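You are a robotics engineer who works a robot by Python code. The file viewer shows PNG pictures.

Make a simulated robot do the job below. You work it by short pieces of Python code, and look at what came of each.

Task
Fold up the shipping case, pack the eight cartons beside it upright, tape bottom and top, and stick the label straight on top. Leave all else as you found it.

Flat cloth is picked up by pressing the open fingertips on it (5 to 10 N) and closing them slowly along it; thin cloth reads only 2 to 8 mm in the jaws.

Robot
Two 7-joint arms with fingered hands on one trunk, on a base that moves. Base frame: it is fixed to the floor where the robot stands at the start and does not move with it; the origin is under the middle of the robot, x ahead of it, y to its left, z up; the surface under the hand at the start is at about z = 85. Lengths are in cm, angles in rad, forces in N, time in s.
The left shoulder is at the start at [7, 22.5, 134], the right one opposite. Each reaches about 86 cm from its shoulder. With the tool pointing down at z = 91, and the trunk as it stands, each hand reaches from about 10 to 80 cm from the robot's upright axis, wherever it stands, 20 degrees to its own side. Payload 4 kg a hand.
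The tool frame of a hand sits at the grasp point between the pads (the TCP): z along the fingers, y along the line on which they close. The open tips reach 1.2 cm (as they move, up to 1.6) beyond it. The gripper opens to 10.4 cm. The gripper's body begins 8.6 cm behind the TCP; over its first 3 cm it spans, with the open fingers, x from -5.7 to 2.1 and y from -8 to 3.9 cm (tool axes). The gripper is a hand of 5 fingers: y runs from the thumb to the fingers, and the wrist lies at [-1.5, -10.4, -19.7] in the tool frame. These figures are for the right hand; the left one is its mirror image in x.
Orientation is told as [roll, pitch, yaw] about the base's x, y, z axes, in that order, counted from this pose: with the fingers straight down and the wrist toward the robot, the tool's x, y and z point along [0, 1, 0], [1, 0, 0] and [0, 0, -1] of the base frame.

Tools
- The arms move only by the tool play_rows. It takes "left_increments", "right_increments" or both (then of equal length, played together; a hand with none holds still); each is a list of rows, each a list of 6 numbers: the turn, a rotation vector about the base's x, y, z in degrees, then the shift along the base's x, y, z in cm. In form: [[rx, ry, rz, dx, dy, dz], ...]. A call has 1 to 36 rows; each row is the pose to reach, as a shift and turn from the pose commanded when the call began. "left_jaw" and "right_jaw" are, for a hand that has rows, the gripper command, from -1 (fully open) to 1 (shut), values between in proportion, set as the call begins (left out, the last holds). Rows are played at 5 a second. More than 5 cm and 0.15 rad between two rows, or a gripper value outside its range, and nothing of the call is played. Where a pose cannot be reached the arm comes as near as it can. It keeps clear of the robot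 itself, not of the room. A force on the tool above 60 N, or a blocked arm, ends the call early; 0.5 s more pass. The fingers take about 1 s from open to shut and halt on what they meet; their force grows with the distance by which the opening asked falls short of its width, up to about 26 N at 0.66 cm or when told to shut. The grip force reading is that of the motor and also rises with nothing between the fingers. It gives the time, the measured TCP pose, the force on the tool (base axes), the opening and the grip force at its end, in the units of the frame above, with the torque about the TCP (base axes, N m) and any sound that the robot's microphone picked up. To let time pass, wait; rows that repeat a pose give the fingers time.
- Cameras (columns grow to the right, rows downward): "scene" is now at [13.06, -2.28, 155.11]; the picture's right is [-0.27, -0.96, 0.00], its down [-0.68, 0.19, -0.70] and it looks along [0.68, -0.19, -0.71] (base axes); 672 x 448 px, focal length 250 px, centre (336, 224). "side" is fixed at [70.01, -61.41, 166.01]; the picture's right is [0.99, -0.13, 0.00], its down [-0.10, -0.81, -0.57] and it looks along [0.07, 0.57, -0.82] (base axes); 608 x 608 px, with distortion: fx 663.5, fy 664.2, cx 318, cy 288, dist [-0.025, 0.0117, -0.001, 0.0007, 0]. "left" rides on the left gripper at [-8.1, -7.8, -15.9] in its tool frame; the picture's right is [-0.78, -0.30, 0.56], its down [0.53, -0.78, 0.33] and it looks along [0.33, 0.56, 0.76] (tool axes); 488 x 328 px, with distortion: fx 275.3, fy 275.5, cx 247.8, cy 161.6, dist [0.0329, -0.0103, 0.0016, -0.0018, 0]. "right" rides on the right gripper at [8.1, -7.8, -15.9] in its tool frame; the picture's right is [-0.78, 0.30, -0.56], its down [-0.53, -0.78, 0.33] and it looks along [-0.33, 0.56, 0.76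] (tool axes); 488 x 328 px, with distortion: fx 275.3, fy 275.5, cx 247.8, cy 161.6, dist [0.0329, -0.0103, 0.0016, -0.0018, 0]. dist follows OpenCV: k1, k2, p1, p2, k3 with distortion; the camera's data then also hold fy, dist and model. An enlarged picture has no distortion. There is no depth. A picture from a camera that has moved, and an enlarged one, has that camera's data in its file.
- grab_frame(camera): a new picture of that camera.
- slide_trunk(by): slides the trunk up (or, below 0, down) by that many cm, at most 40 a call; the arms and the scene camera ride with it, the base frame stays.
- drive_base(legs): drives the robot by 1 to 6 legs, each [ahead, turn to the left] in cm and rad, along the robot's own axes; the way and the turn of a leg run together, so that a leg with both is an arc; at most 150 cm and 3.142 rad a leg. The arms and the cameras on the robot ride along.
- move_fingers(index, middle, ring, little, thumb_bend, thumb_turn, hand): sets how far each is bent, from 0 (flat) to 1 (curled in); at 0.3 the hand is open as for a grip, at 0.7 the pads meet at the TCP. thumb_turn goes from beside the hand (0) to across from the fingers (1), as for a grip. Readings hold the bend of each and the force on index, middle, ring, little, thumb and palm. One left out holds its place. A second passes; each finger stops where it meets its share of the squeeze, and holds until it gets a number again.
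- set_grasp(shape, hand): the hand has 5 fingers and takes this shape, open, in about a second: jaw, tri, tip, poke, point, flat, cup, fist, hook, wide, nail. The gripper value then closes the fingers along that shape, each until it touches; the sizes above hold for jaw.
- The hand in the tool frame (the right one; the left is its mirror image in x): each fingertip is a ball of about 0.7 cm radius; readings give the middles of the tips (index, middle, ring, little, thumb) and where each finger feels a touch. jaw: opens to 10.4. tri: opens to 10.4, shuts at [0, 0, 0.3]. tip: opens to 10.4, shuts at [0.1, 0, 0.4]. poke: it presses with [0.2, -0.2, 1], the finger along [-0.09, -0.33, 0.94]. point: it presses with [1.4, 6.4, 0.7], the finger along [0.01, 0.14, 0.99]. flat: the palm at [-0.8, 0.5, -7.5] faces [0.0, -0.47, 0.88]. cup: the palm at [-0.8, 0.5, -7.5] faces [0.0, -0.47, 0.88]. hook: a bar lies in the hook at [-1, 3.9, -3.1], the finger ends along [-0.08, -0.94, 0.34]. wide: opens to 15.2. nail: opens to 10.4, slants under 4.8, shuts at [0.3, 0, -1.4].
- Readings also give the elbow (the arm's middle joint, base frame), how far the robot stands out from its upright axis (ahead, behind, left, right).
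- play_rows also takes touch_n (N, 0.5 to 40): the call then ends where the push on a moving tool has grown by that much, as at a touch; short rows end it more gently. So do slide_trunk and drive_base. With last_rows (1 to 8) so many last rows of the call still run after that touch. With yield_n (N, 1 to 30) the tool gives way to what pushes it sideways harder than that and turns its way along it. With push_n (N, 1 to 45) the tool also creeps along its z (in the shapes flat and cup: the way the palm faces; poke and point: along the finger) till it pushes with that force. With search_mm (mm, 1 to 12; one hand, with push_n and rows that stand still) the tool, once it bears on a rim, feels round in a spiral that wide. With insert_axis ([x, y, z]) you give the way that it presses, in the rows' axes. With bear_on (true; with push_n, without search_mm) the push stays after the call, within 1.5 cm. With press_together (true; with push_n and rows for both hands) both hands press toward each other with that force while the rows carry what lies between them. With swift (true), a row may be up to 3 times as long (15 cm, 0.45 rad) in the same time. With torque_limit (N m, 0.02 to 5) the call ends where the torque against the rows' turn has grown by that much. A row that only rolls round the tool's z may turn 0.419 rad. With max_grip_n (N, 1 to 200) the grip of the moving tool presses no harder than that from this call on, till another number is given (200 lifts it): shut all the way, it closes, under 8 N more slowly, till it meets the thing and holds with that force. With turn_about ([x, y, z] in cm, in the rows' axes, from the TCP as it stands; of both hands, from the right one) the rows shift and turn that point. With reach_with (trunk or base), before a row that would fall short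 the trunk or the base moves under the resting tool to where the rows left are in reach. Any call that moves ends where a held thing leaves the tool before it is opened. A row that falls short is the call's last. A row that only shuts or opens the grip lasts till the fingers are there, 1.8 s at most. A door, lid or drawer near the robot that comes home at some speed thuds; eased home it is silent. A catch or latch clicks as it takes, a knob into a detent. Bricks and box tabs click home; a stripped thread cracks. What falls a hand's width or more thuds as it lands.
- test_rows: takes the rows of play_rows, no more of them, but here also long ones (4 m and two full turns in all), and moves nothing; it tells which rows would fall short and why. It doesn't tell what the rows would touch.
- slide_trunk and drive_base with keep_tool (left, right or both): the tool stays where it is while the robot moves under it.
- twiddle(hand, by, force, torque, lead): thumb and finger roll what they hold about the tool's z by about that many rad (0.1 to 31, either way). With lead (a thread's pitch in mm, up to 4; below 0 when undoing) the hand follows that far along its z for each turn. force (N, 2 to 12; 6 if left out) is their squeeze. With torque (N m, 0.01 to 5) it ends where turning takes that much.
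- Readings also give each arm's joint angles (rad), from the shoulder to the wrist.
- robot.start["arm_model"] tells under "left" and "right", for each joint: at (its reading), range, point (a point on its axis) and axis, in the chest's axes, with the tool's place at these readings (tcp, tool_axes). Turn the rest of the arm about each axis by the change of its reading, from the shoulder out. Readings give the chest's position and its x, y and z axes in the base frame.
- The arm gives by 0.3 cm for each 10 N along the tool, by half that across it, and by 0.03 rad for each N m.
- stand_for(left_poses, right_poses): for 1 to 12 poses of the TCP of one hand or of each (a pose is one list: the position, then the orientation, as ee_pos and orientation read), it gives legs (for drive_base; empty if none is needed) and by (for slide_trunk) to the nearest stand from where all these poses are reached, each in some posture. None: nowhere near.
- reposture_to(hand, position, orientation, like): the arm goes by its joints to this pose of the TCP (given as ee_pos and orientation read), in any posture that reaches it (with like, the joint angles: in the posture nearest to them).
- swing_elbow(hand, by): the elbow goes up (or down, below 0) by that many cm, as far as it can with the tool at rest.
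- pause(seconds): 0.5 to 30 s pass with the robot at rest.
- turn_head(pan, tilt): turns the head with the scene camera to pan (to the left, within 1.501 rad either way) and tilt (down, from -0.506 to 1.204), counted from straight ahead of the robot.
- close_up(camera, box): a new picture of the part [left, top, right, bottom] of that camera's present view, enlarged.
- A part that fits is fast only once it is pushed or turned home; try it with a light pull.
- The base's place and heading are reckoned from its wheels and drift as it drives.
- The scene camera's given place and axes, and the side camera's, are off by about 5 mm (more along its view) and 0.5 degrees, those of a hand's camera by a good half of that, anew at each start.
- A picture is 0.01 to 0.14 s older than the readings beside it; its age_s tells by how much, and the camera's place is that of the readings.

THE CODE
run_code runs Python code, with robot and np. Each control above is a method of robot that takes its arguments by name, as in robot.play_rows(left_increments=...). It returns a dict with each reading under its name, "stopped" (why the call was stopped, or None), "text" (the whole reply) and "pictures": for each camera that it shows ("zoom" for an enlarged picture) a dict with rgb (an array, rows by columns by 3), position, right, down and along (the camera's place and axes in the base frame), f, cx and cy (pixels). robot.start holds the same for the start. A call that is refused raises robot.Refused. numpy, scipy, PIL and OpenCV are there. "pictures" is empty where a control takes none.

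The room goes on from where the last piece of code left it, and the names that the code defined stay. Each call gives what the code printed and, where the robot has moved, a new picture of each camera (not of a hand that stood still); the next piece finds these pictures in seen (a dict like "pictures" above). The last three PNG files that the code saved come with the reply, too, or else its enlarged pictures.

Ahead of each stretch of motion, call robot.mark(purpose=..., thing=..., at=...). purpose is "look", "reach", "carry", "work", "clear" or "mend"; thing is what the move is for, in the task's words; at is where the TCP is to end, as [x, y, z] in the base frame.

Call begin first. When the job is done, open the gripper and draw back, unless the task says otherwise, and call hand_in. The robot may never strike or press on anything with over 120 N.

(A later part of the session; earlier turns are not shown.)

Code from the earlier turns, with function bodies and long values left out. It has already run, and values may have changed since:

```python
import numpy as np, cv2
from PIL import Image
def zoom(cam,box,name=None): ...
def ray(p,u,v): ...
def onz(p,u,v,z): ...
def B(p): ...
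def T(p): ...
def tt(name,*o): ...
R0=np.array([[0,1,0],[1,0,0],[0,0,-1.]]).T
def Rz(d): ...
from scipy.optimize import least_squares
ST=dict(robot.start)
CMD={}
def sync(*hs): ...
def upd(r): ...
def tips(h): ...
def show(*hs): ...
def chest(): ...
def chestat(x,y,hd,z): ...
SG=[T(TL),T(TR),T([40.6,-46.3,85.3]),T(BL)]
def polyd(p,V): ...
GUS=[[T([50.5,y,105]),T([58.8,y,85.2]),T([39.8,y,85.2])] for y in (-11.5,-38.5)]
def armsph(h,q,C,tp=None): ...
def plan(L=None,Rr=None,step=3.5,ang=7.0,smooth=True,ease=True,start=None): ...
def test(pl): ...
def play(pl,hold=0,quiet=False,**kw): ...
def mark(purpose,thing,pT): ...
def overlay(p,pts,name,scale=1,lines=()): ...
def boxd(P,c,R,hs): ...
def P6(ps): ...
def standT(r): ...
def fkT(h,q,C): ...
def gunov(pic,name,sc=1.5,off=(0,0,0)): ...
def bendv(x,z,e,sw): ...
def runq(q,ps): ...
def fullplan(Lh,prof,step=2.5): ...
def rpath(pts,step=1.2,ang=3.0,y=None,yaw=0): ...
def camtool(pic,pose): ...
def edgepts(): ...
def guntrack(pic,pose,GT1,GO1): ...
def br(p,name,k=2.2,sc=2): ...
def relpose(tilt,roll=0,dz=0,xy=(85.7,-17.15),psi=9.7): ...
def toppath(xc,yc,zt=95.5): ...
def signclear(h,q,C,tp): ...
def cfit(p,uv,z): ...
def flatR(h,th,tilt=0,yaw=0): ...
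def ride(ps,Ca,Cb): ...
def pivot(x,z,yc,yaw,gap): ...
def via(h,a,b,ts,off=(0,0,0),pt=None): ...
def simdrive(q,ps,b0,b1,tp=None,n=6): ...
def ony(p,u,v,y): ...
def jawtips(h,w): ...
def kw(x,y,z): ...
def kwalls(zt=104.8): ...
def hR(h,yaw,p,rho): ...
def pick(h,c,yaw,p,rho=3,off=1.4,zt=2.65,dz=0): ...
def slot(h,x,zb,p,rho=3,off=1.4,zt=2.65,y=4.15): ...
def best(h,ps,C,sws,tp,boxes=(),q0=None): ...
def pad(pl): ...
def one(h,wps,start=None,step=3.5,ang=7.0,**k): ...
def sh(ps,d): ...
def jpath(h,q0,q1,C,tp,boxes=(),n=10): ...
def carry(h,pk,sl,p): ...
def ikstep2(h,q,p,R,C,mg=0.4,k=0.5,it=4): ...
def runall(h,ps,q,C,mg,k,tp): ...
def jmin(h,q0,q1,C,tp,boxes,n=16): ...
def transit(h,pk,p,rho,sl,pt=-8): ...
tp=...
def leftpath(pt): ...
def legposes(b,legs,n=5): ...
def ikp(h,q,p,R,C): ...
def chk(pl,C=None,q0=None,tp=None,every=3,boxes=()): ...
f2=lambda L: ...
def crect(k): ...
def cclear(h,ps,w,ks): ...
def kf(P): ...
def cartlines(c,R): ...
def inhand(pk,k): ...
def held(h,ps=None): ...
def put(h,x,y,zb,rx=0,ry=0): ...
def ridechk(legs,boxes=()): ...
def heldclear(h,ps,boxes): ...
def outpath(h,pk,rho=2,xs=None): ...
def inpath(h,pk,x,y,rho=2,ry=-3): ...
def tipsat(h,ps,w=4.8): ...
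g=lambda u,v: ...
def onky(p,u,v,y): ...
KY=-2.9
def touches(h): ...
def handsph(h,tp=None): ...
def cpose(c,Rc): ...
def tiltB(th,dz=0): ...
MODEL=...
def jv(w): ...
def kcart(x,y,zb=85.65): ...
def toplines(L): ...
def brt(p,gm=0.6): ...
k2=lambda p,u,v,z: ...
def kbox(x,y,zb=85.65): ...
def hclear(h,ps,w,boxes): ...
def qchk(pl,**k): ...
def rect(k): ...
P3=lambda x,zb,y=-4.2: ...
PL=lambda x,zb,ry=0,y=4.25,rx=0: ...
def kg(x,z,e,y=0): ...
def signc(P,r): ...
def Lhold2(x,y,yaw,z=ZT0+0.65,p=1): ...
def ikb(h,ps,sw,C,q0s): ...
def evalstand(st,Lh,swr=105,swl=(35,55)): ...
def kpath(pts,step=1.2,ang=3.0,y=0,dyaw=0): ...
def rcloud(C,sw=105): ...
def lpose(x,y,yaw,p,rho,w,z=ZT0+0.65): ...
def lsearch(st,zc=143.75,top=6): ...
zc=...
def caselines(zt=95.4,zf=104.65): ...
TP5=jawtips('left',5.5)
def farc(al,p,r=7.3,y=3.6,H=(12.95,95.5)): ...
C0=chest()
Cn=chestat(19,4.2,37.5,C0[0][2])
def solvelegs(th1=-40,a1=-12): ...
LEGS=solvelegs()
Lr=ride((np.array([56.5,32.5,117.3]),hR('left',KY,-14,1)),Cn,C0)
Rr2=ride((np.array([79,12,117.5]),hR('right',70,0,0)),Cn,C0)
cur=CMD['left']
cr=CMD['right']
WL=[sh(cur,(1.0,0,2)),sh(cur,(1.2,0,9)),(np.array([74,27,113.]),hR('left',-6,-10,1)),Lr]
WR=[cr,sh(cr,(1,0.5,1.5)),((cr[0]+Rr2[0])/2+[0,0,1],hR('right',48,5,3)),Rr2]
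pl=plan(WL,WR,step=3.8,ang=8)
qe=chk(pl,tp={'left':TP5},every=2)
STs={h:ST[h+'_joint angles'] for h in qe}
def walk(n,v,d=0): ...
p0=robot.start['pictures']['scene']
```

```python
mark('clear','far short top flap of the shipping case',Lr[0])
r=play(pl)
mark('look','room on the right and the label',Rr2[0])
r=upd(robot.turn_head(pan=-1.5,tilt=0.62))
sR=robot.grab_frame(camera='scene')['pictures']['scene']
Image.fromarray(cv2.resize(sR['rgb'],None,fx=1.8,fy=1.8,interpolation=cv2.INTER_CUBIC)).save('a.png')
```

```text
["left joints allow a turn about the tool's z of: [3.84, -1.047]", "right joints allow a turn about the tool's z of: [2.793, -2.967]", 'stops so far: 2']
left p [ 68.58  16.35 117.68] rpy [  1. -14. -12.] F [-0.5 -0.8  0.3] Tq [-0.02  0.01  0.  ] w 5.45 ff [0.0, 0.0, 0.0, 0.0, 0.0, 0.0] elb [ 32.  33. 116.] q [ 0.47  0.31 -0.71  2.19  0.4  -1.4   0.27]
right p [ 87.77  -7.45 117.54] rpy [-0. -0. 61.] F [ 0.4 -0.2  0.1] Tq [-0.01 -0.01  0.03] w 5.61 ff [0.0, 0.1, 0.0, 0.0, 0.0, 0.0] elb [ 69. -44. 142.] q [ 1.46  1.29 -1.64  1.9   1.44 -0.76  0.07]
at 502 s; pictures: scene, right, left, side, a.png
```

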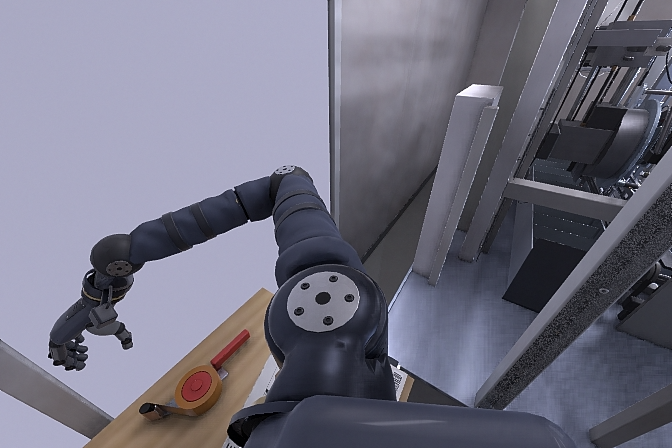

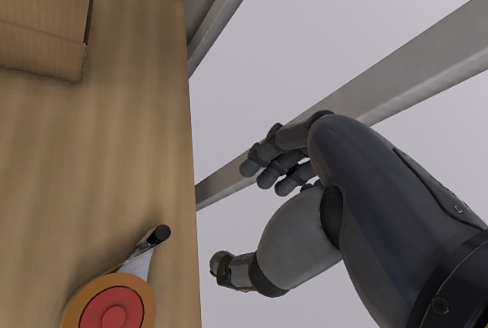

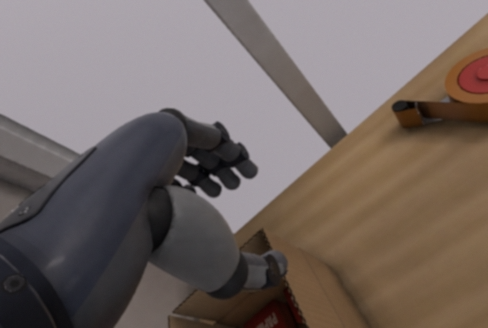

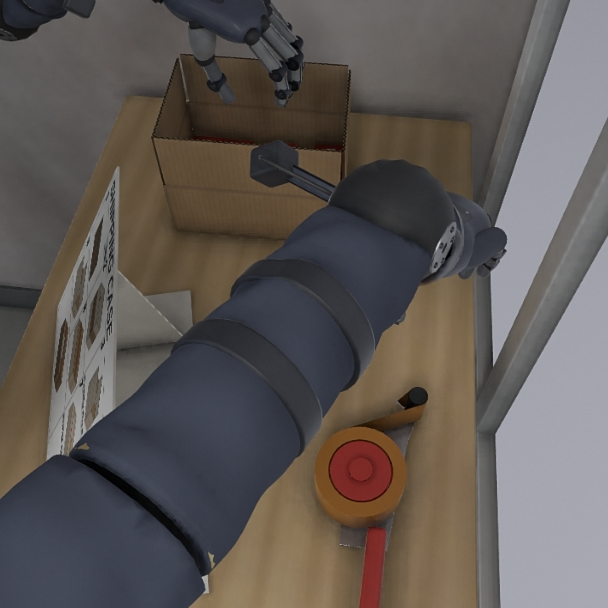

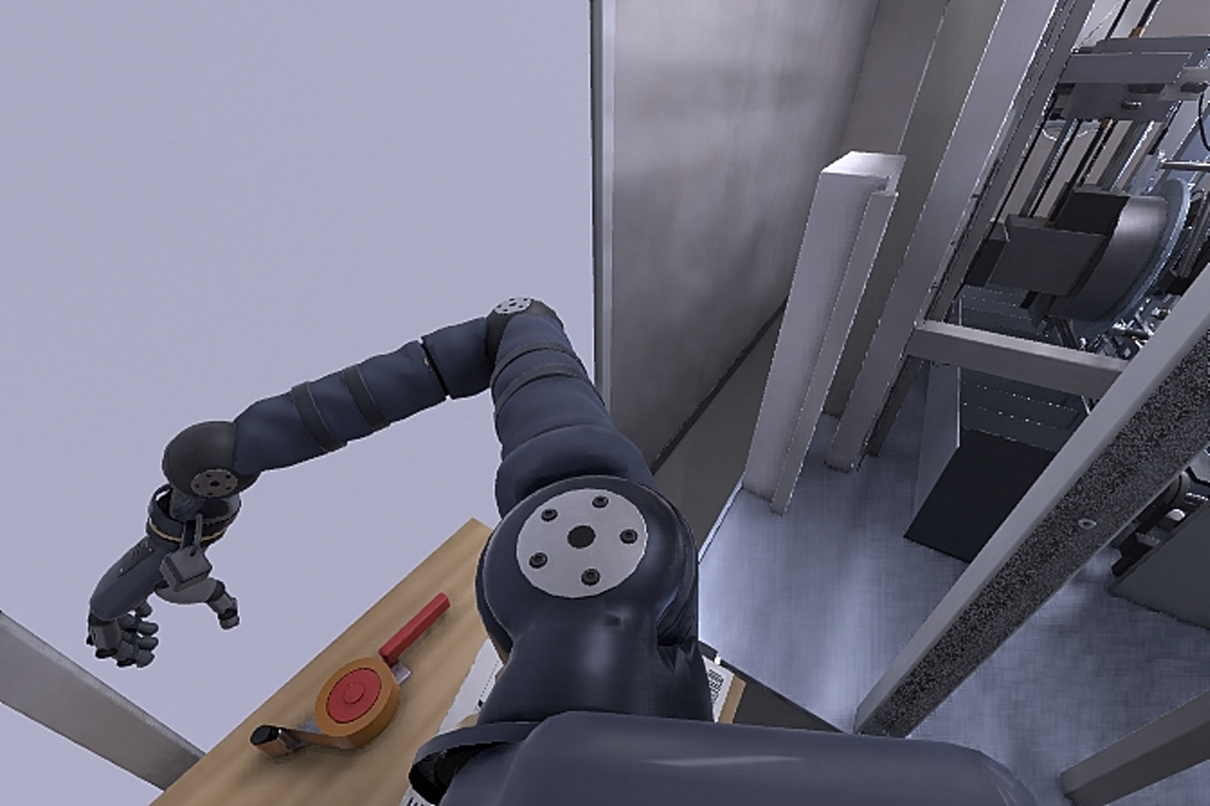

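```python
X=tt('white post base',(p0,958/1.5,458/1.5),(sR,743/1.8,487/1.8))
for z in (X[2]-8,X[2],X[2]+8):
    print(round(z),{n:T(onz(sR,u/1.8,v/1.8,z)).round(0)[:2].tolist() for n,(u,v) in {'post L':(855,728),'post R':(905,738),'plate edge a':(700,643),'plate edge b':(838,732),'post2':(1062,790),'plate far':(700,557)}.items()})
print('start plate near edge',T(onz(p0,805/1.5,555/1.5,X[2])))
for z in (142,): print([T(onz(sR,u/1.8,v/1.8,z)).round(0) for u,v in [(1210,265)]], T(sR['position']))
# post line: bearing from the camera
o=T(sR['position'])
for u,v in [(855,728),(1210,265),(905,738),(1210,440)]:
    d=T(ray(sR,u/1.8,v/1.8)[1]); print(np.degrees(np.arctan2(d[1],d[0])).round(1),np.degrees(np.arcsin(d[2]/np.linalg.norm(d))).round(1))
```

```text
white post base [  53.84 -113.88   67.02] [0.04, 0.04]
59 {'post L': [14.0, -69.0], 'post R': [5.0, -73.0], 'plate edge a': [47.0, -68.0], 'plate edge b': [16.0, -67.0], 'post2': [-20.0, -79.0], 'plate far': [56.0, -90.0]}
67 {'post L': [15.0, -65.0], 'post R': [7.0, -68.0], 'plate edge a': [46.0, -64.0], 'plate edge b': [18.0, -62.0], 'post2': [-16.0, -74.0], 'plate far': [55.0, -84.0]}
75 {'post L': [17.0, -60.0], 'post R': [10.0, -64.0], 'plate edge a': [46.0, -59.0], 'plate edge b': [20.0, -58.0], 'post2': [-12.0, -69.0], 'plate far': [53.0, -78.0]}
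start plate near edge [ 33.89 -62.8   67.02]
[array([  -6., -125.,  142.])] [ 36.81 -10.96 166.24]
-111.7 -59.7
-110.6 -11.2
-117.3 -57.1
-117.4 -22.7
at 502 s; pictures: none, as the robot has not moved
```

```python
POST=((11,-69,130),(6,5,70),0); WPOST=((50,-118,110),(7,7,45),0)
def ridechk2(legs,boxes):
    C=chest(); b0=(C[0][0],C[0][1],np.degrees(np.arctan2(C[1][1,0],C[1][0,0]))); M={}
    for b in legposes(b0,legs,10):
        Cb=chestat(*b,C[0][2])
        for h in('left','right'):
            P,r_=armsph(h,np.array(ST[h+'_joint angles']),Cb)
            for k,v in [('wall',(54.5-P[:,1]-r_).min()),('sign',(polyd(P,SG)-r_).min()),('win',(100.5-P[:,0]-r_).min())]+[(n,(boxd(P,np.array(x[0]),Rz(x[2]),np.array(x[1]))-r_).min()) for n,x in boxes.items()]: M[h[0]+k]=min(M.get(h[0]+k,99),round(float(v),1))
    print(np.round([[a,np.degrees(t)] for a,t in legs],1).tolist(),'end',np.round(b,1),M)
C0=chest(); b0=(C0[0][0],C0[0][1],np.degrees(np.arctan2(C0[1][1,0],C0[1][0,0]))); print(b0)
BX={'post':POST,'case':((65.7,31.3,94.8),(13.2,9.2,9.8),0)}
def solve(mk,x0):
    s=least_squares(lambda x:np.array(legposes(b0,mk(x),20)[-1][:2])-[19,4.2],x0); return [[float(a),float(t)] for a,t in mk(s.x)]
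rad=np.radians; dh=37.5-b0[2]
for th in (-20,-25):
    ridechk2(solve(lambda x:[[-8,rad(th)],[x[0],0],[0,rad(dh-th)],[x[1],0]],[-15,20]),BX)
for th in (45,55,65):
    ridechk2(solve(lambda x:[[x[0],0],[0,rad(th)],[x[1],rad(dh-th)]],[-18,20]),BX)
    ridechk2(solve(lambda x:[[x[0],0],[0,rad(th)],[x[1],0],[9,rad(dh-th)]],[-18,10]),BX)
```

```text
(np.float64(27.536269448316155), np.float64(-5.78006616482289), np.float64(28.779725204087686))
[[-8.0, -20.0], [-22.0, 0.0], [0.0, 28.7], [26.1, 0.0]] end [19.   4.2 37.5] {'lwall': 6.0, 'lsign': 4.0, 'lwin': 25.8, 'lpost': 57.1, 'lcase': 11.2, 'rwall': 36.4, 'rsign': 5.0, 'rwin': 6.1, 'rpost': 1.9, 'rcase': 13.9}
[[-8.0, -25.0], [-18.4, 0.0], [0.0, 33.7], [22.0, 0.0]] end [19.   4.2 37.5] {'lwall': 6.0, 'lsign': 4.1, 'lwin': 25.3, 'lpost': 57.7, 'lcase': 11.1, 'rwall': 36.4, 'rsign': 5.0, 'rwin': 6.2, 'rpost': 0.9, 'rcase': 13.9}
[[-28.1, 0.0], [0.0, 45.0], [28.9, -36.3]] end [19.   4.2 37.5] {'lwall': 6.0, 'lsign': 4.1, 'lwin': 28.5, 'lpost': 56.1, 'lcase': 11.2, 'rwall': 25.3, 'rsign': 5.0, 'rwin': 7.9, 'rpost': 17.6, 'rcase': 12.1}
[[-19.4, 0.0], [0.0, 45.0], [12.5, 0.0], [9.0, -36.3]] end [19.   4.2 37.5] {'lwall': 6.0, 'lsign': 4.1, 'lwin': 27.8, 'lpost': 57.9, 'lcase': 11.2, 'rwall': 9.1, 'rsign': 8.3, 'rwin': 7.1, 'rpost': 25.7, 'rcase': 12.1}
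[[-23.4, 0.0], [0.0, 55.0], [25.0, -46.3]] end [19.   4.2 37.5] {'lwall': 6.0, 'lsign': 4.1, 'lwin': 28.1, 'lpost': 54.1, 'lcase': 11.2, 'rwall': 15.8, 'rsign': 5.8, 'rwin': 7.4, 'rpost': 22.0, 'rcase': 12.1}
[[-15.9, 0.0], [0.0, 55.0], [10.1, 0.0], [9.0, -46.3]] end [19.   4.2 37.5] {'lwall': 4.4, 'lsign': 4.1, 'lwin': 27.5, 'lpost': 55.8, 'lcase': 11.2, 'rwall': 2.2, 'rsign': 11.2, 'rwin': 6.8, 'rpost': 29.0, 'rcase': 12.1}
[[-19.8, 0.0], [0.0, 65.0], [22.3, -56.3]] end [19.   4.2 37.5] {'lwall': 6.0, 'lsign': 4.1, 'lwin': 27.8, 'lpost': 51.5, 'lcase': 11.2, 'rwall': 8.4, 'rsign': 8.0, 'rwin': 7.1, 'rpost': 25.3, 'rcase': 12.1}
[[-13.2, 0.0], [0.0, 65.0], [8.5, 0.0], [9.0, -56.3]] end [19.   4.2 37.5] {'lwall': 3.3, 'lsign': 4.2, 'lwin': 27.2, 'lpost': 53.1, 'lcase': 11.2, 'rwall': -3.3, 'rsign': 13.6, 'rwin': 6.5, 'rpost': 31.6, 'rcase': 12.1}
at 502 s; pictures: none, as the robot has not moved
```

```python
LEGS=solve(lambda x:[[x[0],0],[0,rad(55)],[x[1],rad(dh-55)]],[-18,20])
mark('reach','short top flaps of the shipping case',(56.5,32.5,117.3))
r=upd(robot.turn_head(pan=-0.42,tilt=0.95))
r=upd(robot.drive_base(legs=LEGS)); print(r['stopped'],[l for l in r['text'].split('\n') if not l.startswith(('left_','right_'))])
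sync(); show(); print(chest())
```

```text
None ['time: 510.5', 'trunk travel left (down, up): [-93.1, 0.9]', 'robot x, y, heading: [20.18, -0.33, 0.402]', 'stands out: [59.3, 27.0, 38.8, 60.5]', 'chest position: [20.09, -0.59, 143.68]', 'chest axes: [[0.9193, 0.3936, -0.0007], [-0.3936, 0.9193, 0.0006], [0.0009, -0.0003, 1.0]]', 'head pan, tilt: [-0.422, 0.951]', 'stops so far: 2']
left p [ 57.04  32.28 117.42] rpy [  1. -14.  -3.] F [-0.2  0.1  0.1] Tq [-0.01  0.02 -0.03] w 5.45 ff [0.0, 0.1, 0.0, 0.1, 0.0, 0.0] elb [ 19.  43. 116.] q [ 0.46  0.32 -0.7   2.19  0.41 -1.39  0.27]
right p [ 79.58  11.58 117.56] rpy [ 0. -0. 70.] F [-0.  -0.4  0.6] Tq [-0.01 -0.01 -0.02] w 5.61 ff [0.0, 0.0, 0.0, 0.0, 0.0, 0.0] elb [ 66. -28. 142.] q [ 1.45  1.29 -1.63  1.9   1.44 -0.76  0.07]
(array([ 19.64,   4.29, 143.68]), array([[ 0.8, -0.6,  0. ],
       [ 0.6,  0.8, -0. ],
       [-0. ,  0. ,  1. ]]))
at 510 s; pictures: scene, right, left, side
```

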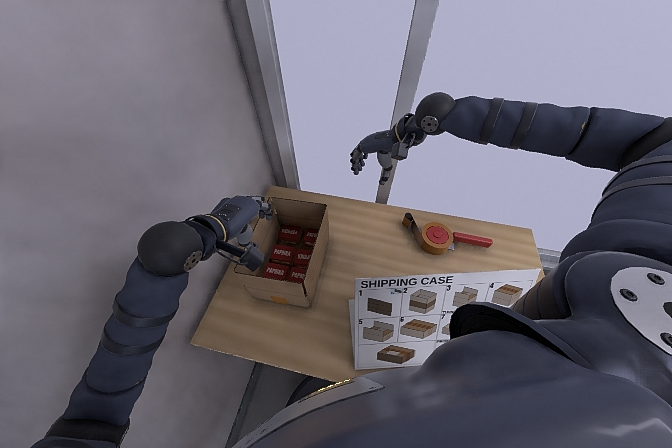

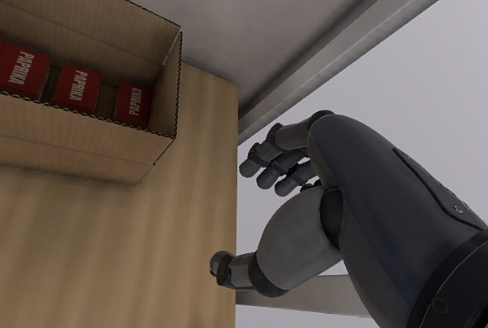

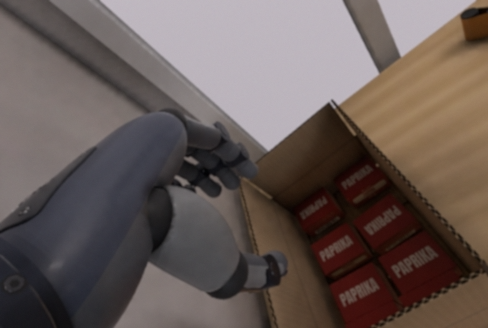

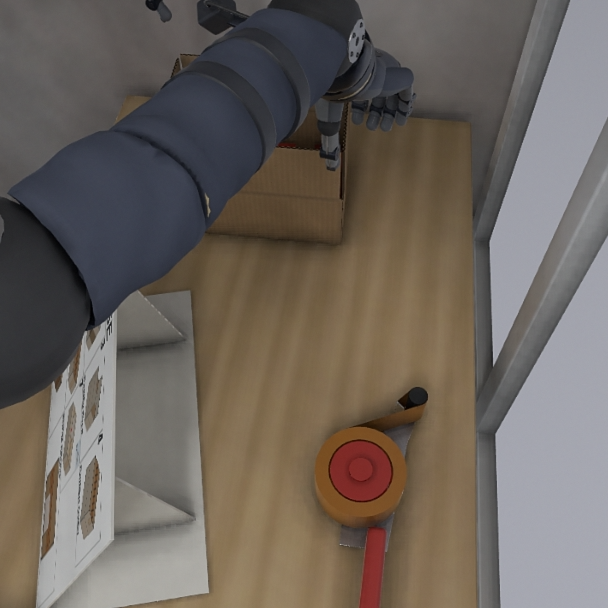

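```python
KC=np.array([65.5,31.2]); KY=0.3
zs=zoom('scene',[215,180,365,315]); overlay(brt(zs,0.8),[(99.2,52.4,85)],'a.png',2,caselines())
zd=zoom('side',[290,80,430,250]); overlay(brt(zd,0.8),tips('right'),'b.png',1.6,caselines())
overlay(brt(seen['right'],0.8),[(99.2,52.4,85)],'c.png',2,caselines())
```

```text
at 510 s; pictures: a.png, b.png, c.png
```

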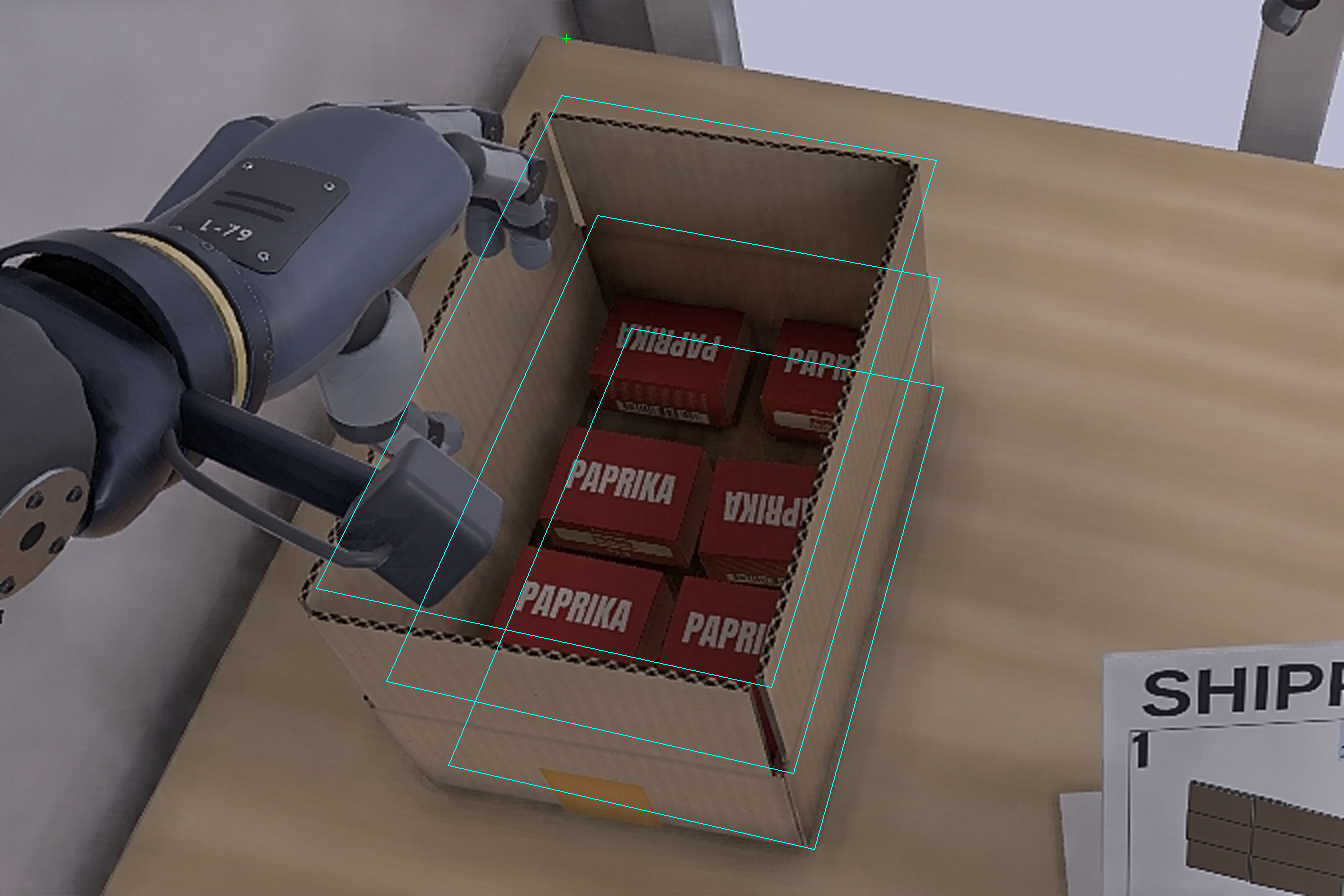

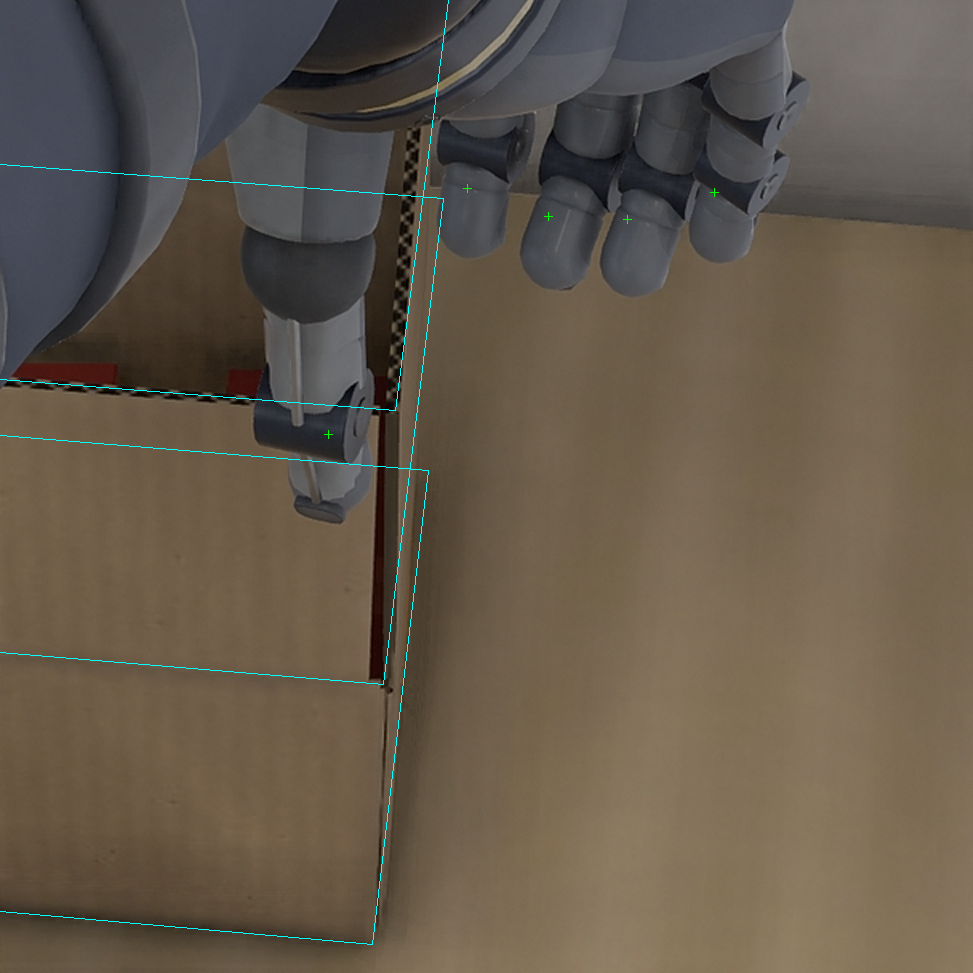

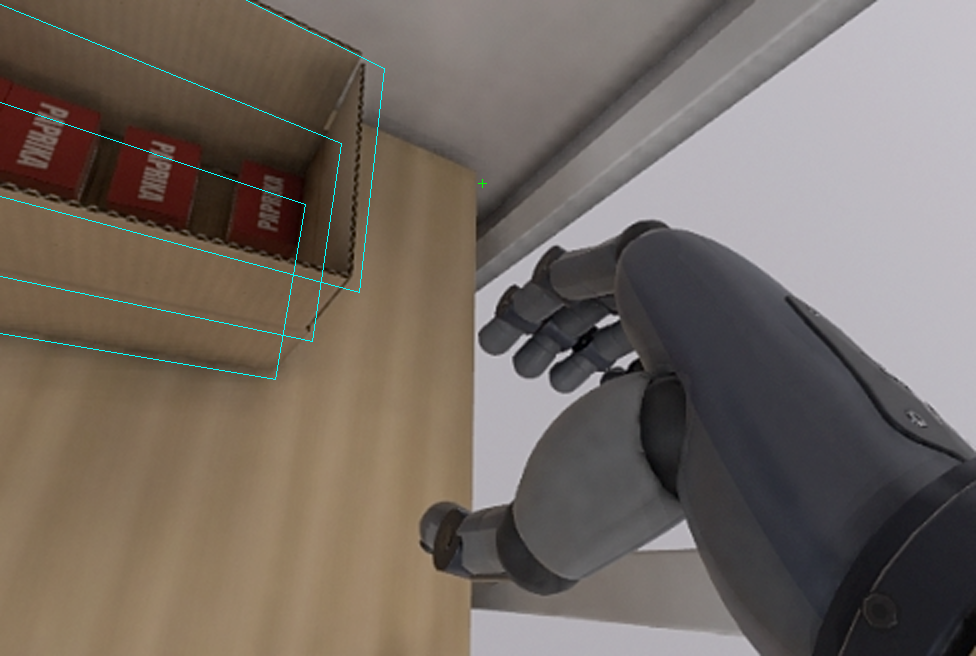

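```python
zg=zoom('scene',[395,200,505,273]); br(zg,'a.png',1.2,1.6)
zgs=zoom('side',[290,380,460,550]); br(zgs,'b.png',1.2,1.6)
zsg=zoom('scene',[180,255,390,395]); br(zsg,'c.png',1.2,1.6)
```

```text
at 510 s; pictures: a.png, b.png, c.png
```

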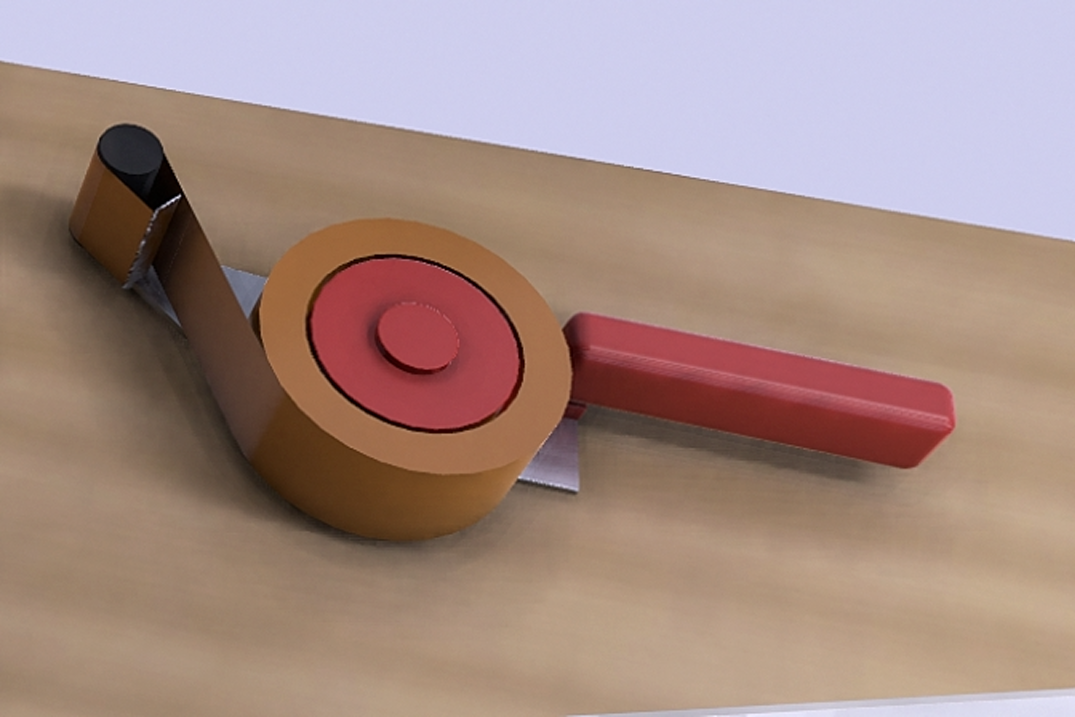

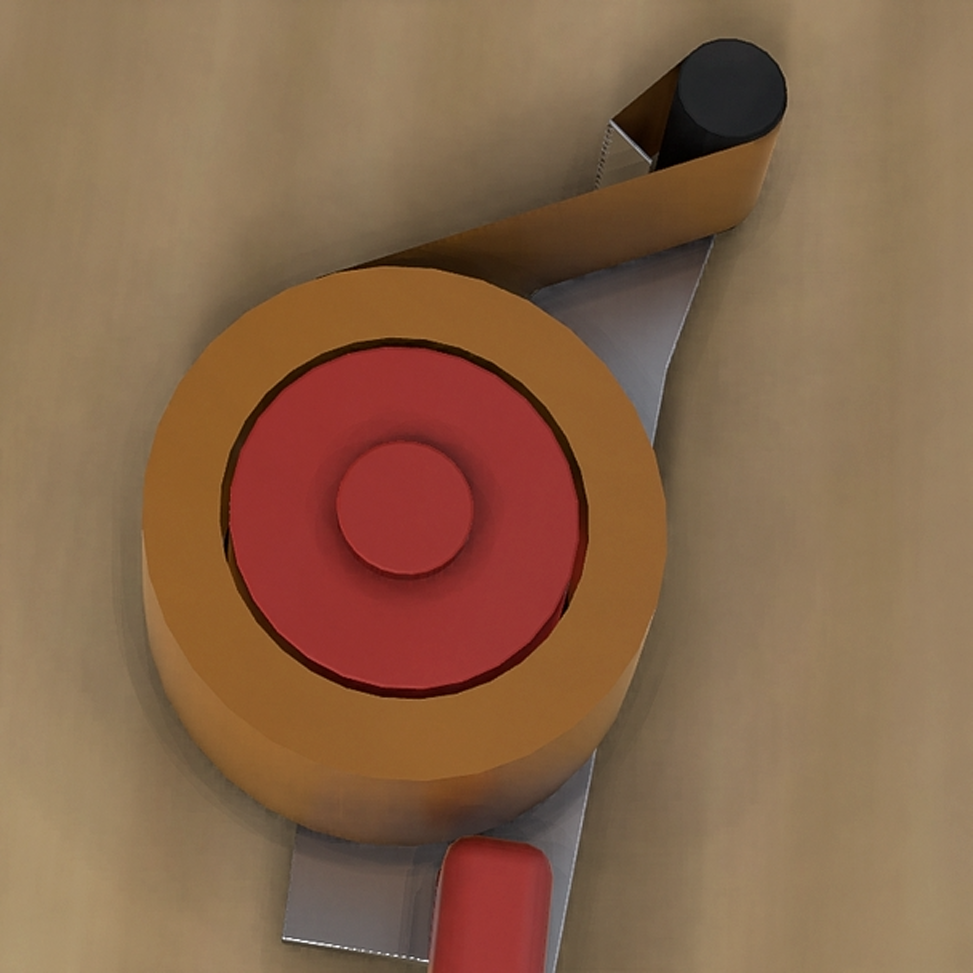

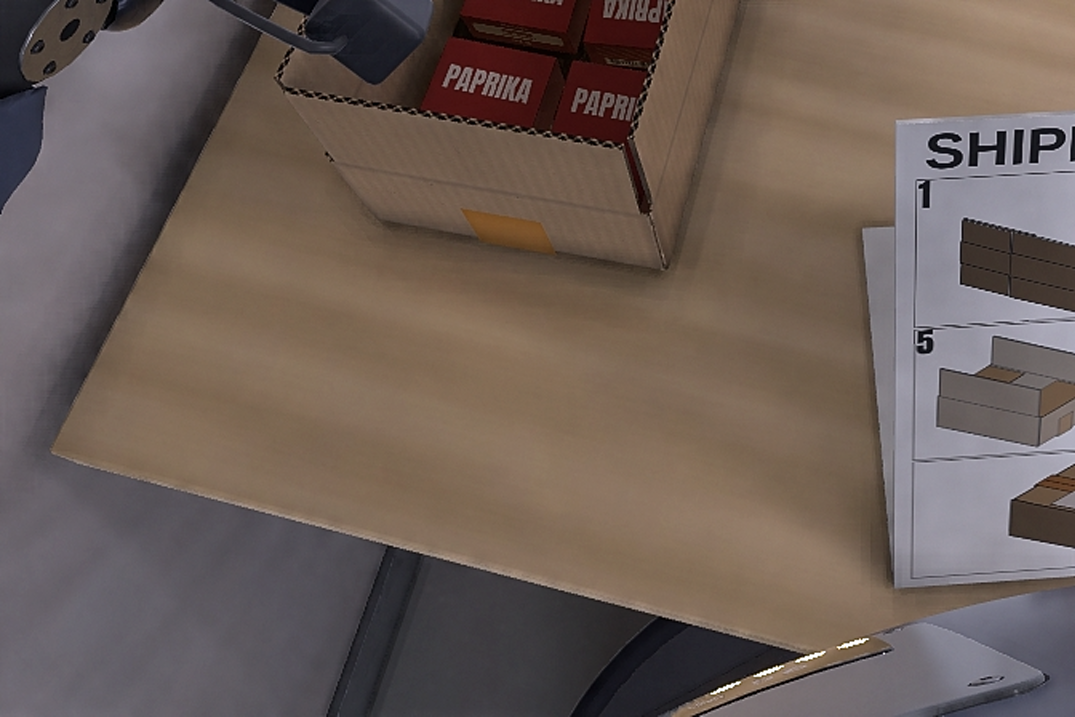

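```python
def oz(p,u,v,z,s=1): return T(onz(p,(u+.5)/s-.5,(v+.5)/s-.5,z))[:2]
A_=[];B_=[]
for n,a,b,z in [('knob',(418,336),(404,507),90.9),('roller',(130,150),(732,89),90.4),('plate',(577,491),(283,939),85.15)]:
    pa,pb=oz(zg,*a,z,1.6),oz(zgs,*b,z,1.6); print(n,pa.round(2),pb.round(2),(pa-pb).round(2)); A_.append(pa);B_.append(pb)
for n,pa,pb in [('far-left',oz(zs,543,35,85,2),(99.2,52.4)),('near-left',oz(zsg,53,452,85,1.6),(35.3,52.4)),('sign',oz(zsg,896,121,111.8,1.6),(53.6,9.2)),('signbot',oz(zsg,894,586,85.2,1.6),(39.3,5.3))]:
    print(n,pa.round(2),pb,(pa-pb).round(2))
print('old scene: near-left',oz(zc,142,380,85).round(2))
print('case bottom',oz(zsg,665,269,85,1.6),oz(zsg,384,222,85,1.6),oz(zs,936,378,85,2))
print('case top',[oz(zs,u,v,104.65,2).round(2) for u,v in [(552,117),(910,163),(750,684),(305,612),(300,598),(538,113),(917,165),(765,680)]])
print('right cam',[oz(seen['right'],u,v,z,2).round(2) for u,v,z in [(474,171,85),(361,53,104.65),(363,62,104.65),(350,275,104.65),(274,377,85)]])
tp=tips('right')
for t,(u,v) in zip(tp,[(472,226),(555,255),(633,263),(721,232),(330,478)]): print((t[:2]-oz(zd,u,v,t[2],1.6)).round(2))
```

```text
knob [ 84.97 -14.52] [ 84.57 -15.4 ] [0.4  0.88]
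roller [91.49 -4.17] [90.99 -4.99] [0.5  0.82]
plate [ 83.61 -22.02] [ 82.96 -22.69] [0.65 0.67]
far-left [99.09 53.95] (99.2, 52.4) [-0.11  1.55]
near-left [34.98 53.03] (35.3, 52.4) [-0.32  0.63]
sign [53.39 10.03] (53.6, 9.2) [-0.21  0.83]
signbot [39.14  5.84] (39.3, 5.3) [-0.16  0.54]
Traceback (most recent call last):
  File "code310", line 7, in <module>
    print('old scene: near-left',oz(zc,142,380,85).round(2))
                                 ~~^^^^^^^^^^^^^^^
  File "code310", line 1, in oz
    def oz(p,u,v,z,s=1): return T(onz(p,(u+.5)/s-.5,(v+.5)/s-.5,z))[:2]
                                  ~~~^^^^^^^^^^^^^^^^^^^^^^^^^^^^^
  File "code4", line 12, in onz
    o,d=ray(p,u,v); return o+d*(z-o[2])/d[2]
        ~~~^^^^^^^
  File "code4", line 3, in ray
    f=p['f']; fy=p.get('fy',f)
      ~^^^^^
TypeError: 'float' object is not subscriptable
at 510 s; pictures: none, as the robot has not moved
```

```python
print('case bottom',oz(zsg,665,269,85,1.6),oz(zsg,384,222,85,1.6),oz(zs,936,378,85,2))
print('case top',[oz(zs,u,v,104.65,2).round(2).tolist() for u,v in [(552,117),(910,163),(750,684),(305,612),(300,598),(538,113),(917,165),(765,680)]])
print('right cam',[oz(seen['right'],u,v,z,2).round(2).tolist() for u,v,z in [(474,171,85),(361,53,104.65),(363,62,104.65),(350,275,104.65),(274,377,85)]])
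tp=tips('right')
for t,(u,v) in zip(tp,[(472,226),(555,255),(633,263),(721,232),(330,478)]): print((t[:2]-oz(zd,u,v,t[2],1.6)).round(2))
print('side: case',oz(zd,373,945,85,1.6),oz(zd,381,412,104.65,1.6))
def onx(p,u,v,x,s=1):
    o,d=ray(p,(u+.5)/s-.5,(v+.5)/s-.5); o,d=T(o),T(d); return o+d*(x-o[0])/d[0]
xw=oz(zsg,554,253,85,1.6)[0]; print('tape leg',[onx(zsg,u,v,xw,1.6).round(2) for u,v in [(461,207),(541,221),(554,253),(480,240),(490,187)]])
```

```text
case bottom [52.49 22.45] [51.35 40.26] [79.13 22.65]
case top [[77.11, 40.32], [78.17, 23.22], [52.4, 22.77], [51.34, 40.23], [51.84, 40.68], [77.2, 41.05], [78.13, 22.88], [52.68, 22.27]]
right cam [[97.98, 53.72], [76.74, 40.75], [76.96, 40.02], [77.95, 23.06], [78.54, 22.3]]
[-0.19  1.07]
[-0.21  1.07]
[-0.19  1.2 ]
[-0.18  1.08]
[-0.16  1.1 ]
side: case [78.67 22.08] [78.32 22.02]
tape leg [array([51.9 , 34.25, 89.98]), array([51.9 , 29.16, 90.89]), array([51.9 , 29.34, 85.  ]), array([51.9 , 34.36, 84.  ]), array([51.9 , 31.42, 94.94])]
at 510 s; pictures: none, as the robot has not moved
```

```python
DR=np.array([-0.2,0.85,0])
SG=np.array(SG)+DR; GUS=[np.array(g)+DR for g in GUS]
def sidefix(p): return dict(p,position=np.array(p['position'])+B(np.array([-0.1,0.9,0])))
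KC0=np.array([64.9,31.65]); KC=np.array([71.4,31.6]); KY=0.0; SK=-0.047
TPR=jawtips('right',3.0); HZ=95.5
def flapframe(s,al):   # s=+1 far, -1 near ; returns hinge, radial, outward normal, along hinge (case frame)
    a=np.radians(al); Q=Rz(2.7)
    return np.array([s*12.95,0,HZ]),Q@np.array([-s*np.sin(a),0,np.cos(a)]),Q@np.array([s*np.cos(a),0,np.sin(a)]),Q@np.array([0,1.,0])
def onflap(h,R,tp,i,fr,r,y,half=8.6):
    H,er,en,ey=fr; hs,hr=handsph(h,tp); Rk=Rz(-KY)@R
    p=H+er*r+ey*y+en*0.85-Rk@tp[i]
    for it in range(3):
        P=hs@Rk.T+p-H; u,n,w=P@er,P@en,P@ey; m=(u>-0.3)&(u<9.15)&(abs(w)<half)&(n>-2.5)
        p=p-en*((n-hr-0.15)[m].min())
    return kw(*p),R
def Rfar(al,r=7.4): return onflap('right',hR('right',KY+90,6,0),TPR,0,flapframe(1,al),r,3.9)
def Lnear(al,r=7.4,y=2.2,p=-3): return onflap('left',hR('left',KY,p,1),TP5,4,flapframe(-1,al),r,y)
def hh(a,b,ta,tb):
    A,ra=handsph('left',ta); Bq,rb=handsph('right',tb); A=A@a[1].T+a[0]; Bq=Bq@b[1].T+b[0]
    D=np.linalg.norm(A[:,None]-Bq[None],axis=2)-ra[:,None]-rb[None]; return round(float(D.min()),1),np.unravel_index(D.argmin(),D.shape)
def hcl(h,ps,tp,boxes):
    hs,hr=handsph(h,tp); P=hs@ps[1].T+ps[0]; o=[]
    for b in boxes:
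        d=boxd(P,np.array(b[0]),Rz(b[2]),np.array(b[1]))-hr; o.append((round(float(d.min()),2),int(d.argmin())))
    return o
CART=(kw(0,0,87.65),(12.7,8.7,2),KY)
for al in (0,25,50,70,90,110,125):
    a=Lnear(min(al,50)); b=Rfar(al); print(al,kf(a[0]).round(1),kf(b[0]).round(1),hh(a,b,TP5,TPR),hcl('right',b,TPR,kwalls()[2:]+[CART]),hcl('left',a,TP5,kwalls()[2:]))
```

```text
0 [-10.4   2.1 103.3] [ 14.4   1.8 103.5] (14.8, (np.int64(6), np.int64(0))) [(1.99, 14), (6.33, 22), (12.58, 9)] [(1.78, 12), (9.26, 14)]
25 [ -7.2   2.3 103. ] [ 11.    1.6 103.2] (10.1, (np.int64(18), np.int64(14))) [(1.75, 16), (6.0, 22), (12.15, 10)] [(1.61, 12), (9.33, 14)]
50 [ -4.4   2.4 101.4] [  8.3   1.5 101.5] (4.7, (np.int64(18), np.int64(14))) [(1.31, 16), (5.66, 22), (10.5, 10)] [(1.26, 21), (9.21, 14)]
70 [ -4.4   2.4 101.4] [ 6.7  1.4 99.4] (3.0, (np.int64(18), np.int64(6))) [(1.38, 16), (4.99, 8), (8.43, 10)] [(1.26, 21), (9.21, 14)]
90 [ -4.4   2.4 101.4] [ 6.   1.4 97. ] (2.1, (np.int64(16), np.int64(6))) [(1.42, 16), (4.53, 8), (6.0, 10)] [(1.26, 21), (9.21, 14)]
110 [ -4.4   2.4 101.4] [ 5.8  1.4 95.1] (2.0, (np.int64(14), np.int64(4))) [(1.43, 16), (4.34, 3), (4.15, 10)] [(1.26, 21), (9.21, 14)]
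125 [ -4.4   2.4 101.4] [ 5.9  1.4 93.9] (2.2, (np.int64(14), np.int64(4))) [(1.42, 16), (3.66, 2), (2.9, 10)] [(1.26, 21), (9.21, 14)]
at 510 s; pictures: none, as the robot has not moved
```

```python
def Rfar(al,r=7.4): return onflap('right',hR('right',KY+90,6,0),TPR,0,flapframe(1,al),r,3.2)
L0=Lnear(0,y=1.9); Ls=sh(L0,(-7.4,0,0)); R0f=Rfar(0)
WL=[(Ls[0]+[0.3,0,6.5],hR('left',-1,-6,1)),sh(Ls,(0,0,2)),Ls]
WR=[(np.array([84.5,27,111.]),hR('right',84,4,0)),sh(R0f,(0.1,-0.6,2.2)),R0f]
plA=plan(WL,WR,step=3.8,ang=8)
push=one('left',[sh(L0,(-3,0,0)),Lnear(8,y=1.9)],start=Ls,step=1.6,ease=False)
als=[(14,5),(21,12),(28,20),(36,29),(44,38),(50,46),(52,52)]
plB={'left':push+[Lnear(a,y=1.9+0.5*i/6) for i,(a,b) in enumerate(als)],'right':[R0f]*len(push)+[Rfar(b) for a,b in als]}
over=[Rfar(a) for a in (60,70,80,90,100,110,118,125)]
full={'left':plA['left']+plB['left']+[plB['left'][-1]]*len(over),'right':plA['right']+plB['right']+over}
q=chk(full,tp={'left':TP5,'right':TPR},every=4)
MODEL[:]=[.6,1]; q=chk(full,tp={'left':TP5,'right':TPR},every=0); MODEL[:]=[.5,.5]
test(full)
KCs=KC; KC=KC0; print([min(hcl('left',x,TP5,kwalls())) for x in plA['left']],[min(hcl('right',x,TPR,kwalls())) for x in plA['right']]); KC=KCs
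```

```text
0 l [ 57.  32. 117.] elb [ 18.  43. 116.] [ 0.5  0.3 -0.7  2.2  0.4 -1.4  0.3] || r [ 80.  13. 117.] elb [ 67. -26. 142.] [ 1.5  1.2 -1.6  1.8  1.5 -0.8  0. ]
4 l [ 54.  33. 111.] elb [ 15.  43. 115.] [ 0.4  0.4 -0.7  2.1  0.4 -1.4  0.3] || r [ 84.  25. 112.] elb [ 71. -12. 139.] [ 1.4  0.8 -1.6  1.3  1.7 -0.8 -0.3]
8 l [ 54.  33. 103.] elb [ 13.  41. 114.] [ 0.3  0.4 -0.8  2.   0.3 -1.2  0.3] || r [ 86.  33. 103.] elb [ 68.   2. 133.] [ 1.2  0.3 -1.5  0.6  1.8 -0.9 -0.8]
12 l [ 59.  33. 103.] elb [ 18.  40. 115.] [ 0.4  0.3 -0.8  1.8  0.3 -1.2  0.2] || r [ 86.  33. 103.] elb [ 68.   2. 133.] [ 1.2  0.3 -1.5  0.6  1.8 -0.9 -0.8]
16 l [ 64.  34. 103.] elb [ 22.  40. 115.] [ 0.5  0.2 -0.8  1.6  0.3 -1.2  0.2] || r [ 84.  33. 103.] elb [ 69.  -0. 134.] [ 1.2  0.4 -1.6  0.8  1.8 -0.8 -0.7]
20 l [ 67.  34. 101.] elb [ 25.  39. 116.] [ 0.5  0.1 -0.8  1.5  0.3 -1.1  0.2] || r [ 80.  32. 102.] elb [ 69.  -2. 133.] [ 1.2  0.5 -1.6  1.   1.7 -0.7 -0.5]
24 l [ 67.  34. 101.] elb [ 25.  39. 116.] [ 0.5  0.1 -0.8  1.4  0.3 -1.1  0.2] || r [78. 32. 98.] elb [ 69.  -2. 132.] [ 1.2  0.4 -1.7  1.   1.7 -0.7 -0.5]
28 l [ 67.  34. 101.] elb [ 25.  39. 116.] [ 0.5  0.1 -0.8  1.4  0.3 -1.1  0.2] || r [77. 32. 94.] elb [ 68.  -1. 130.] [ 1.1  0.4 -1.7  0.9  1.7 -0.6 -0.6]
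29 l [ 67.  34. 101.] elb [ 25.  39. 116.] [ 0.5  0.1 -0.8  1.4  0.3 -1.1  0.2] || r [77. 32. 94.] elb [ 67.  -1. 129.] [ 1.1  0.4 -1.6  0.9  1.7 -0.6 -0.6]
n 30 {'l sign': (14.5, 15, 18), 'l err': (-0.0, 29, 0), 'l wall': (5.3, 1, 7), 'l elbwall': (5.3, 1, 7), 'r sign': (14.7, 29, 7), 'r err': (-0.0, 29, 0), 'arms': (1.8, 25, 0)}
n 30 {'l sign': (14.5, 15, 18), 'l err': (-0.0, 29, 0), 'l wall': (5.3, 1, 7), 'l elbwall': (5.3, 1, 7), 'r sign': (14.7, 29, 7), 'r err': (-0.0, 29, 0), 'arms': (1.8, 25, 0)}
TEST: every row is in reach
[(10.32, 13), (9.09, 13), (7.76, 13), (6.33, 13), (4.85, 13), (3.33, 13), (1.81, 13), (0.99, 13), (0.99, 13)] [(13.42, 9), (11.49, 9), (10.08, 9), (9.09, 9), (8.15, 9), (7.39, 9), (6.87, 9), (6.43, 15), (6.14, 14)]
at 510 s; pictures: scene, side
```

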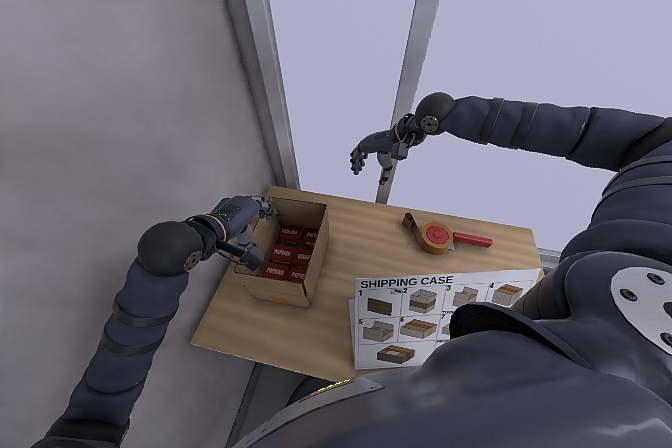

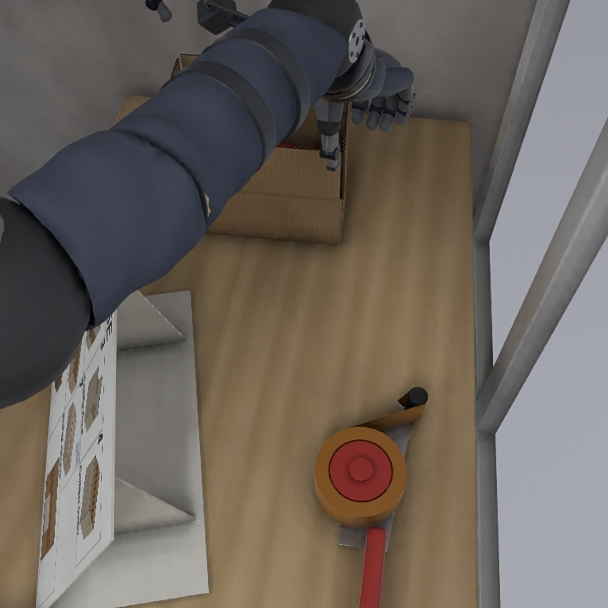

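```python
mark('reach','short top flaps of the shipping case',Ls[0])
r=play(plA,right_jaw=jv(3.0),max_grip_n=200)
if not r['stopped']:
    mark('work','short top flaps of the shipping case',plB['left'][-1][0])
    n=len(push); r=play({h:v[:n] for h,v in plB.items()})
print(ST['right_fingertips'])
zs=zoom('scene',[215,160,365,295]); overlay(brt(zs,0.8),[],'a.png',1.6,caselines())
overlay(brt(robot.grab_frame(camera='right')['pictures']['right'],0.8),[],'c.png',2,caselines())
```

```text
["left joints allow a turn about the tool's z of: [3.665, -1.222]", "right joints allow a turn about the tool's z of: [1.92, -0.175]", 'stops so far: 2']
left p [ 53.48  33.5  103.15] rpy [ 1. -3. -0.] F [ 0.2 -0.4 -0.5] Tq [0.02 0.03 0.  ] w 5.45 ff [0.1, 0.0, 0.0, 0.0, 0.0, 0.0] elb [ 13.  41. 114.] q [ 0.28  0.38 -0.77  1.99  0.31 -1.21  0.25]
right p [ 85.68  32.72 103.53] rpy [ 0.  6. 90.] F [-0.6  0.4 -0.4] Tq [-0.02 -0.   -0.01] w 2.88 ff [0.0, 0.0, 0.0, 0.1, 0.1, 0.0] elb [ 68.   1. 133.] q [ 1.22  0.34 -1.47  0.61  1.8  -0.89 -0.83]
["left joints allow a turn about the tool's z of: [3.142, -0.873]", "right joints allow a turn about the tool's z of: [1.92, -0.175]", 'stops so far: 2']
left p [ 62.13  33.66 103.4 ] rpy [ 1. -3. -0.] F [-1.6  0.6 -0.8] Tq [0.01 0.   0.01] w 5.35 ff [0.0, 0.0, 0.0, 0.1, 1.7, 0.1] elb [ 21.  40. 115.] q [ 0.47  0.21 -0.82  1.71  0.34 -1.18  0.23]
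right p [ 85.79  32.64 103.72] rpy [ 0.  6. 90.] F [-1.   1.   0.2] Tq [ 0.   -0.02  0.  ] w 2.68 ff [1.0, 0.0, 0.0, 0.0, 0.0, 0.0] elb [ 68.   2. 133.] q [ 1.23  0.34 -1.47  0.62  1.8  -0.89 -0.82]
[[0.61, 2.2, 0.58], [-1.1, 2.19, 0.37], [-2.73, 2.18, 0.03], [-4.36, 2.49, -1.2], [-0.06, -2.17, 0.28]]
at 515 s; pictures: scene, right, left, side, a.png, c.png
```

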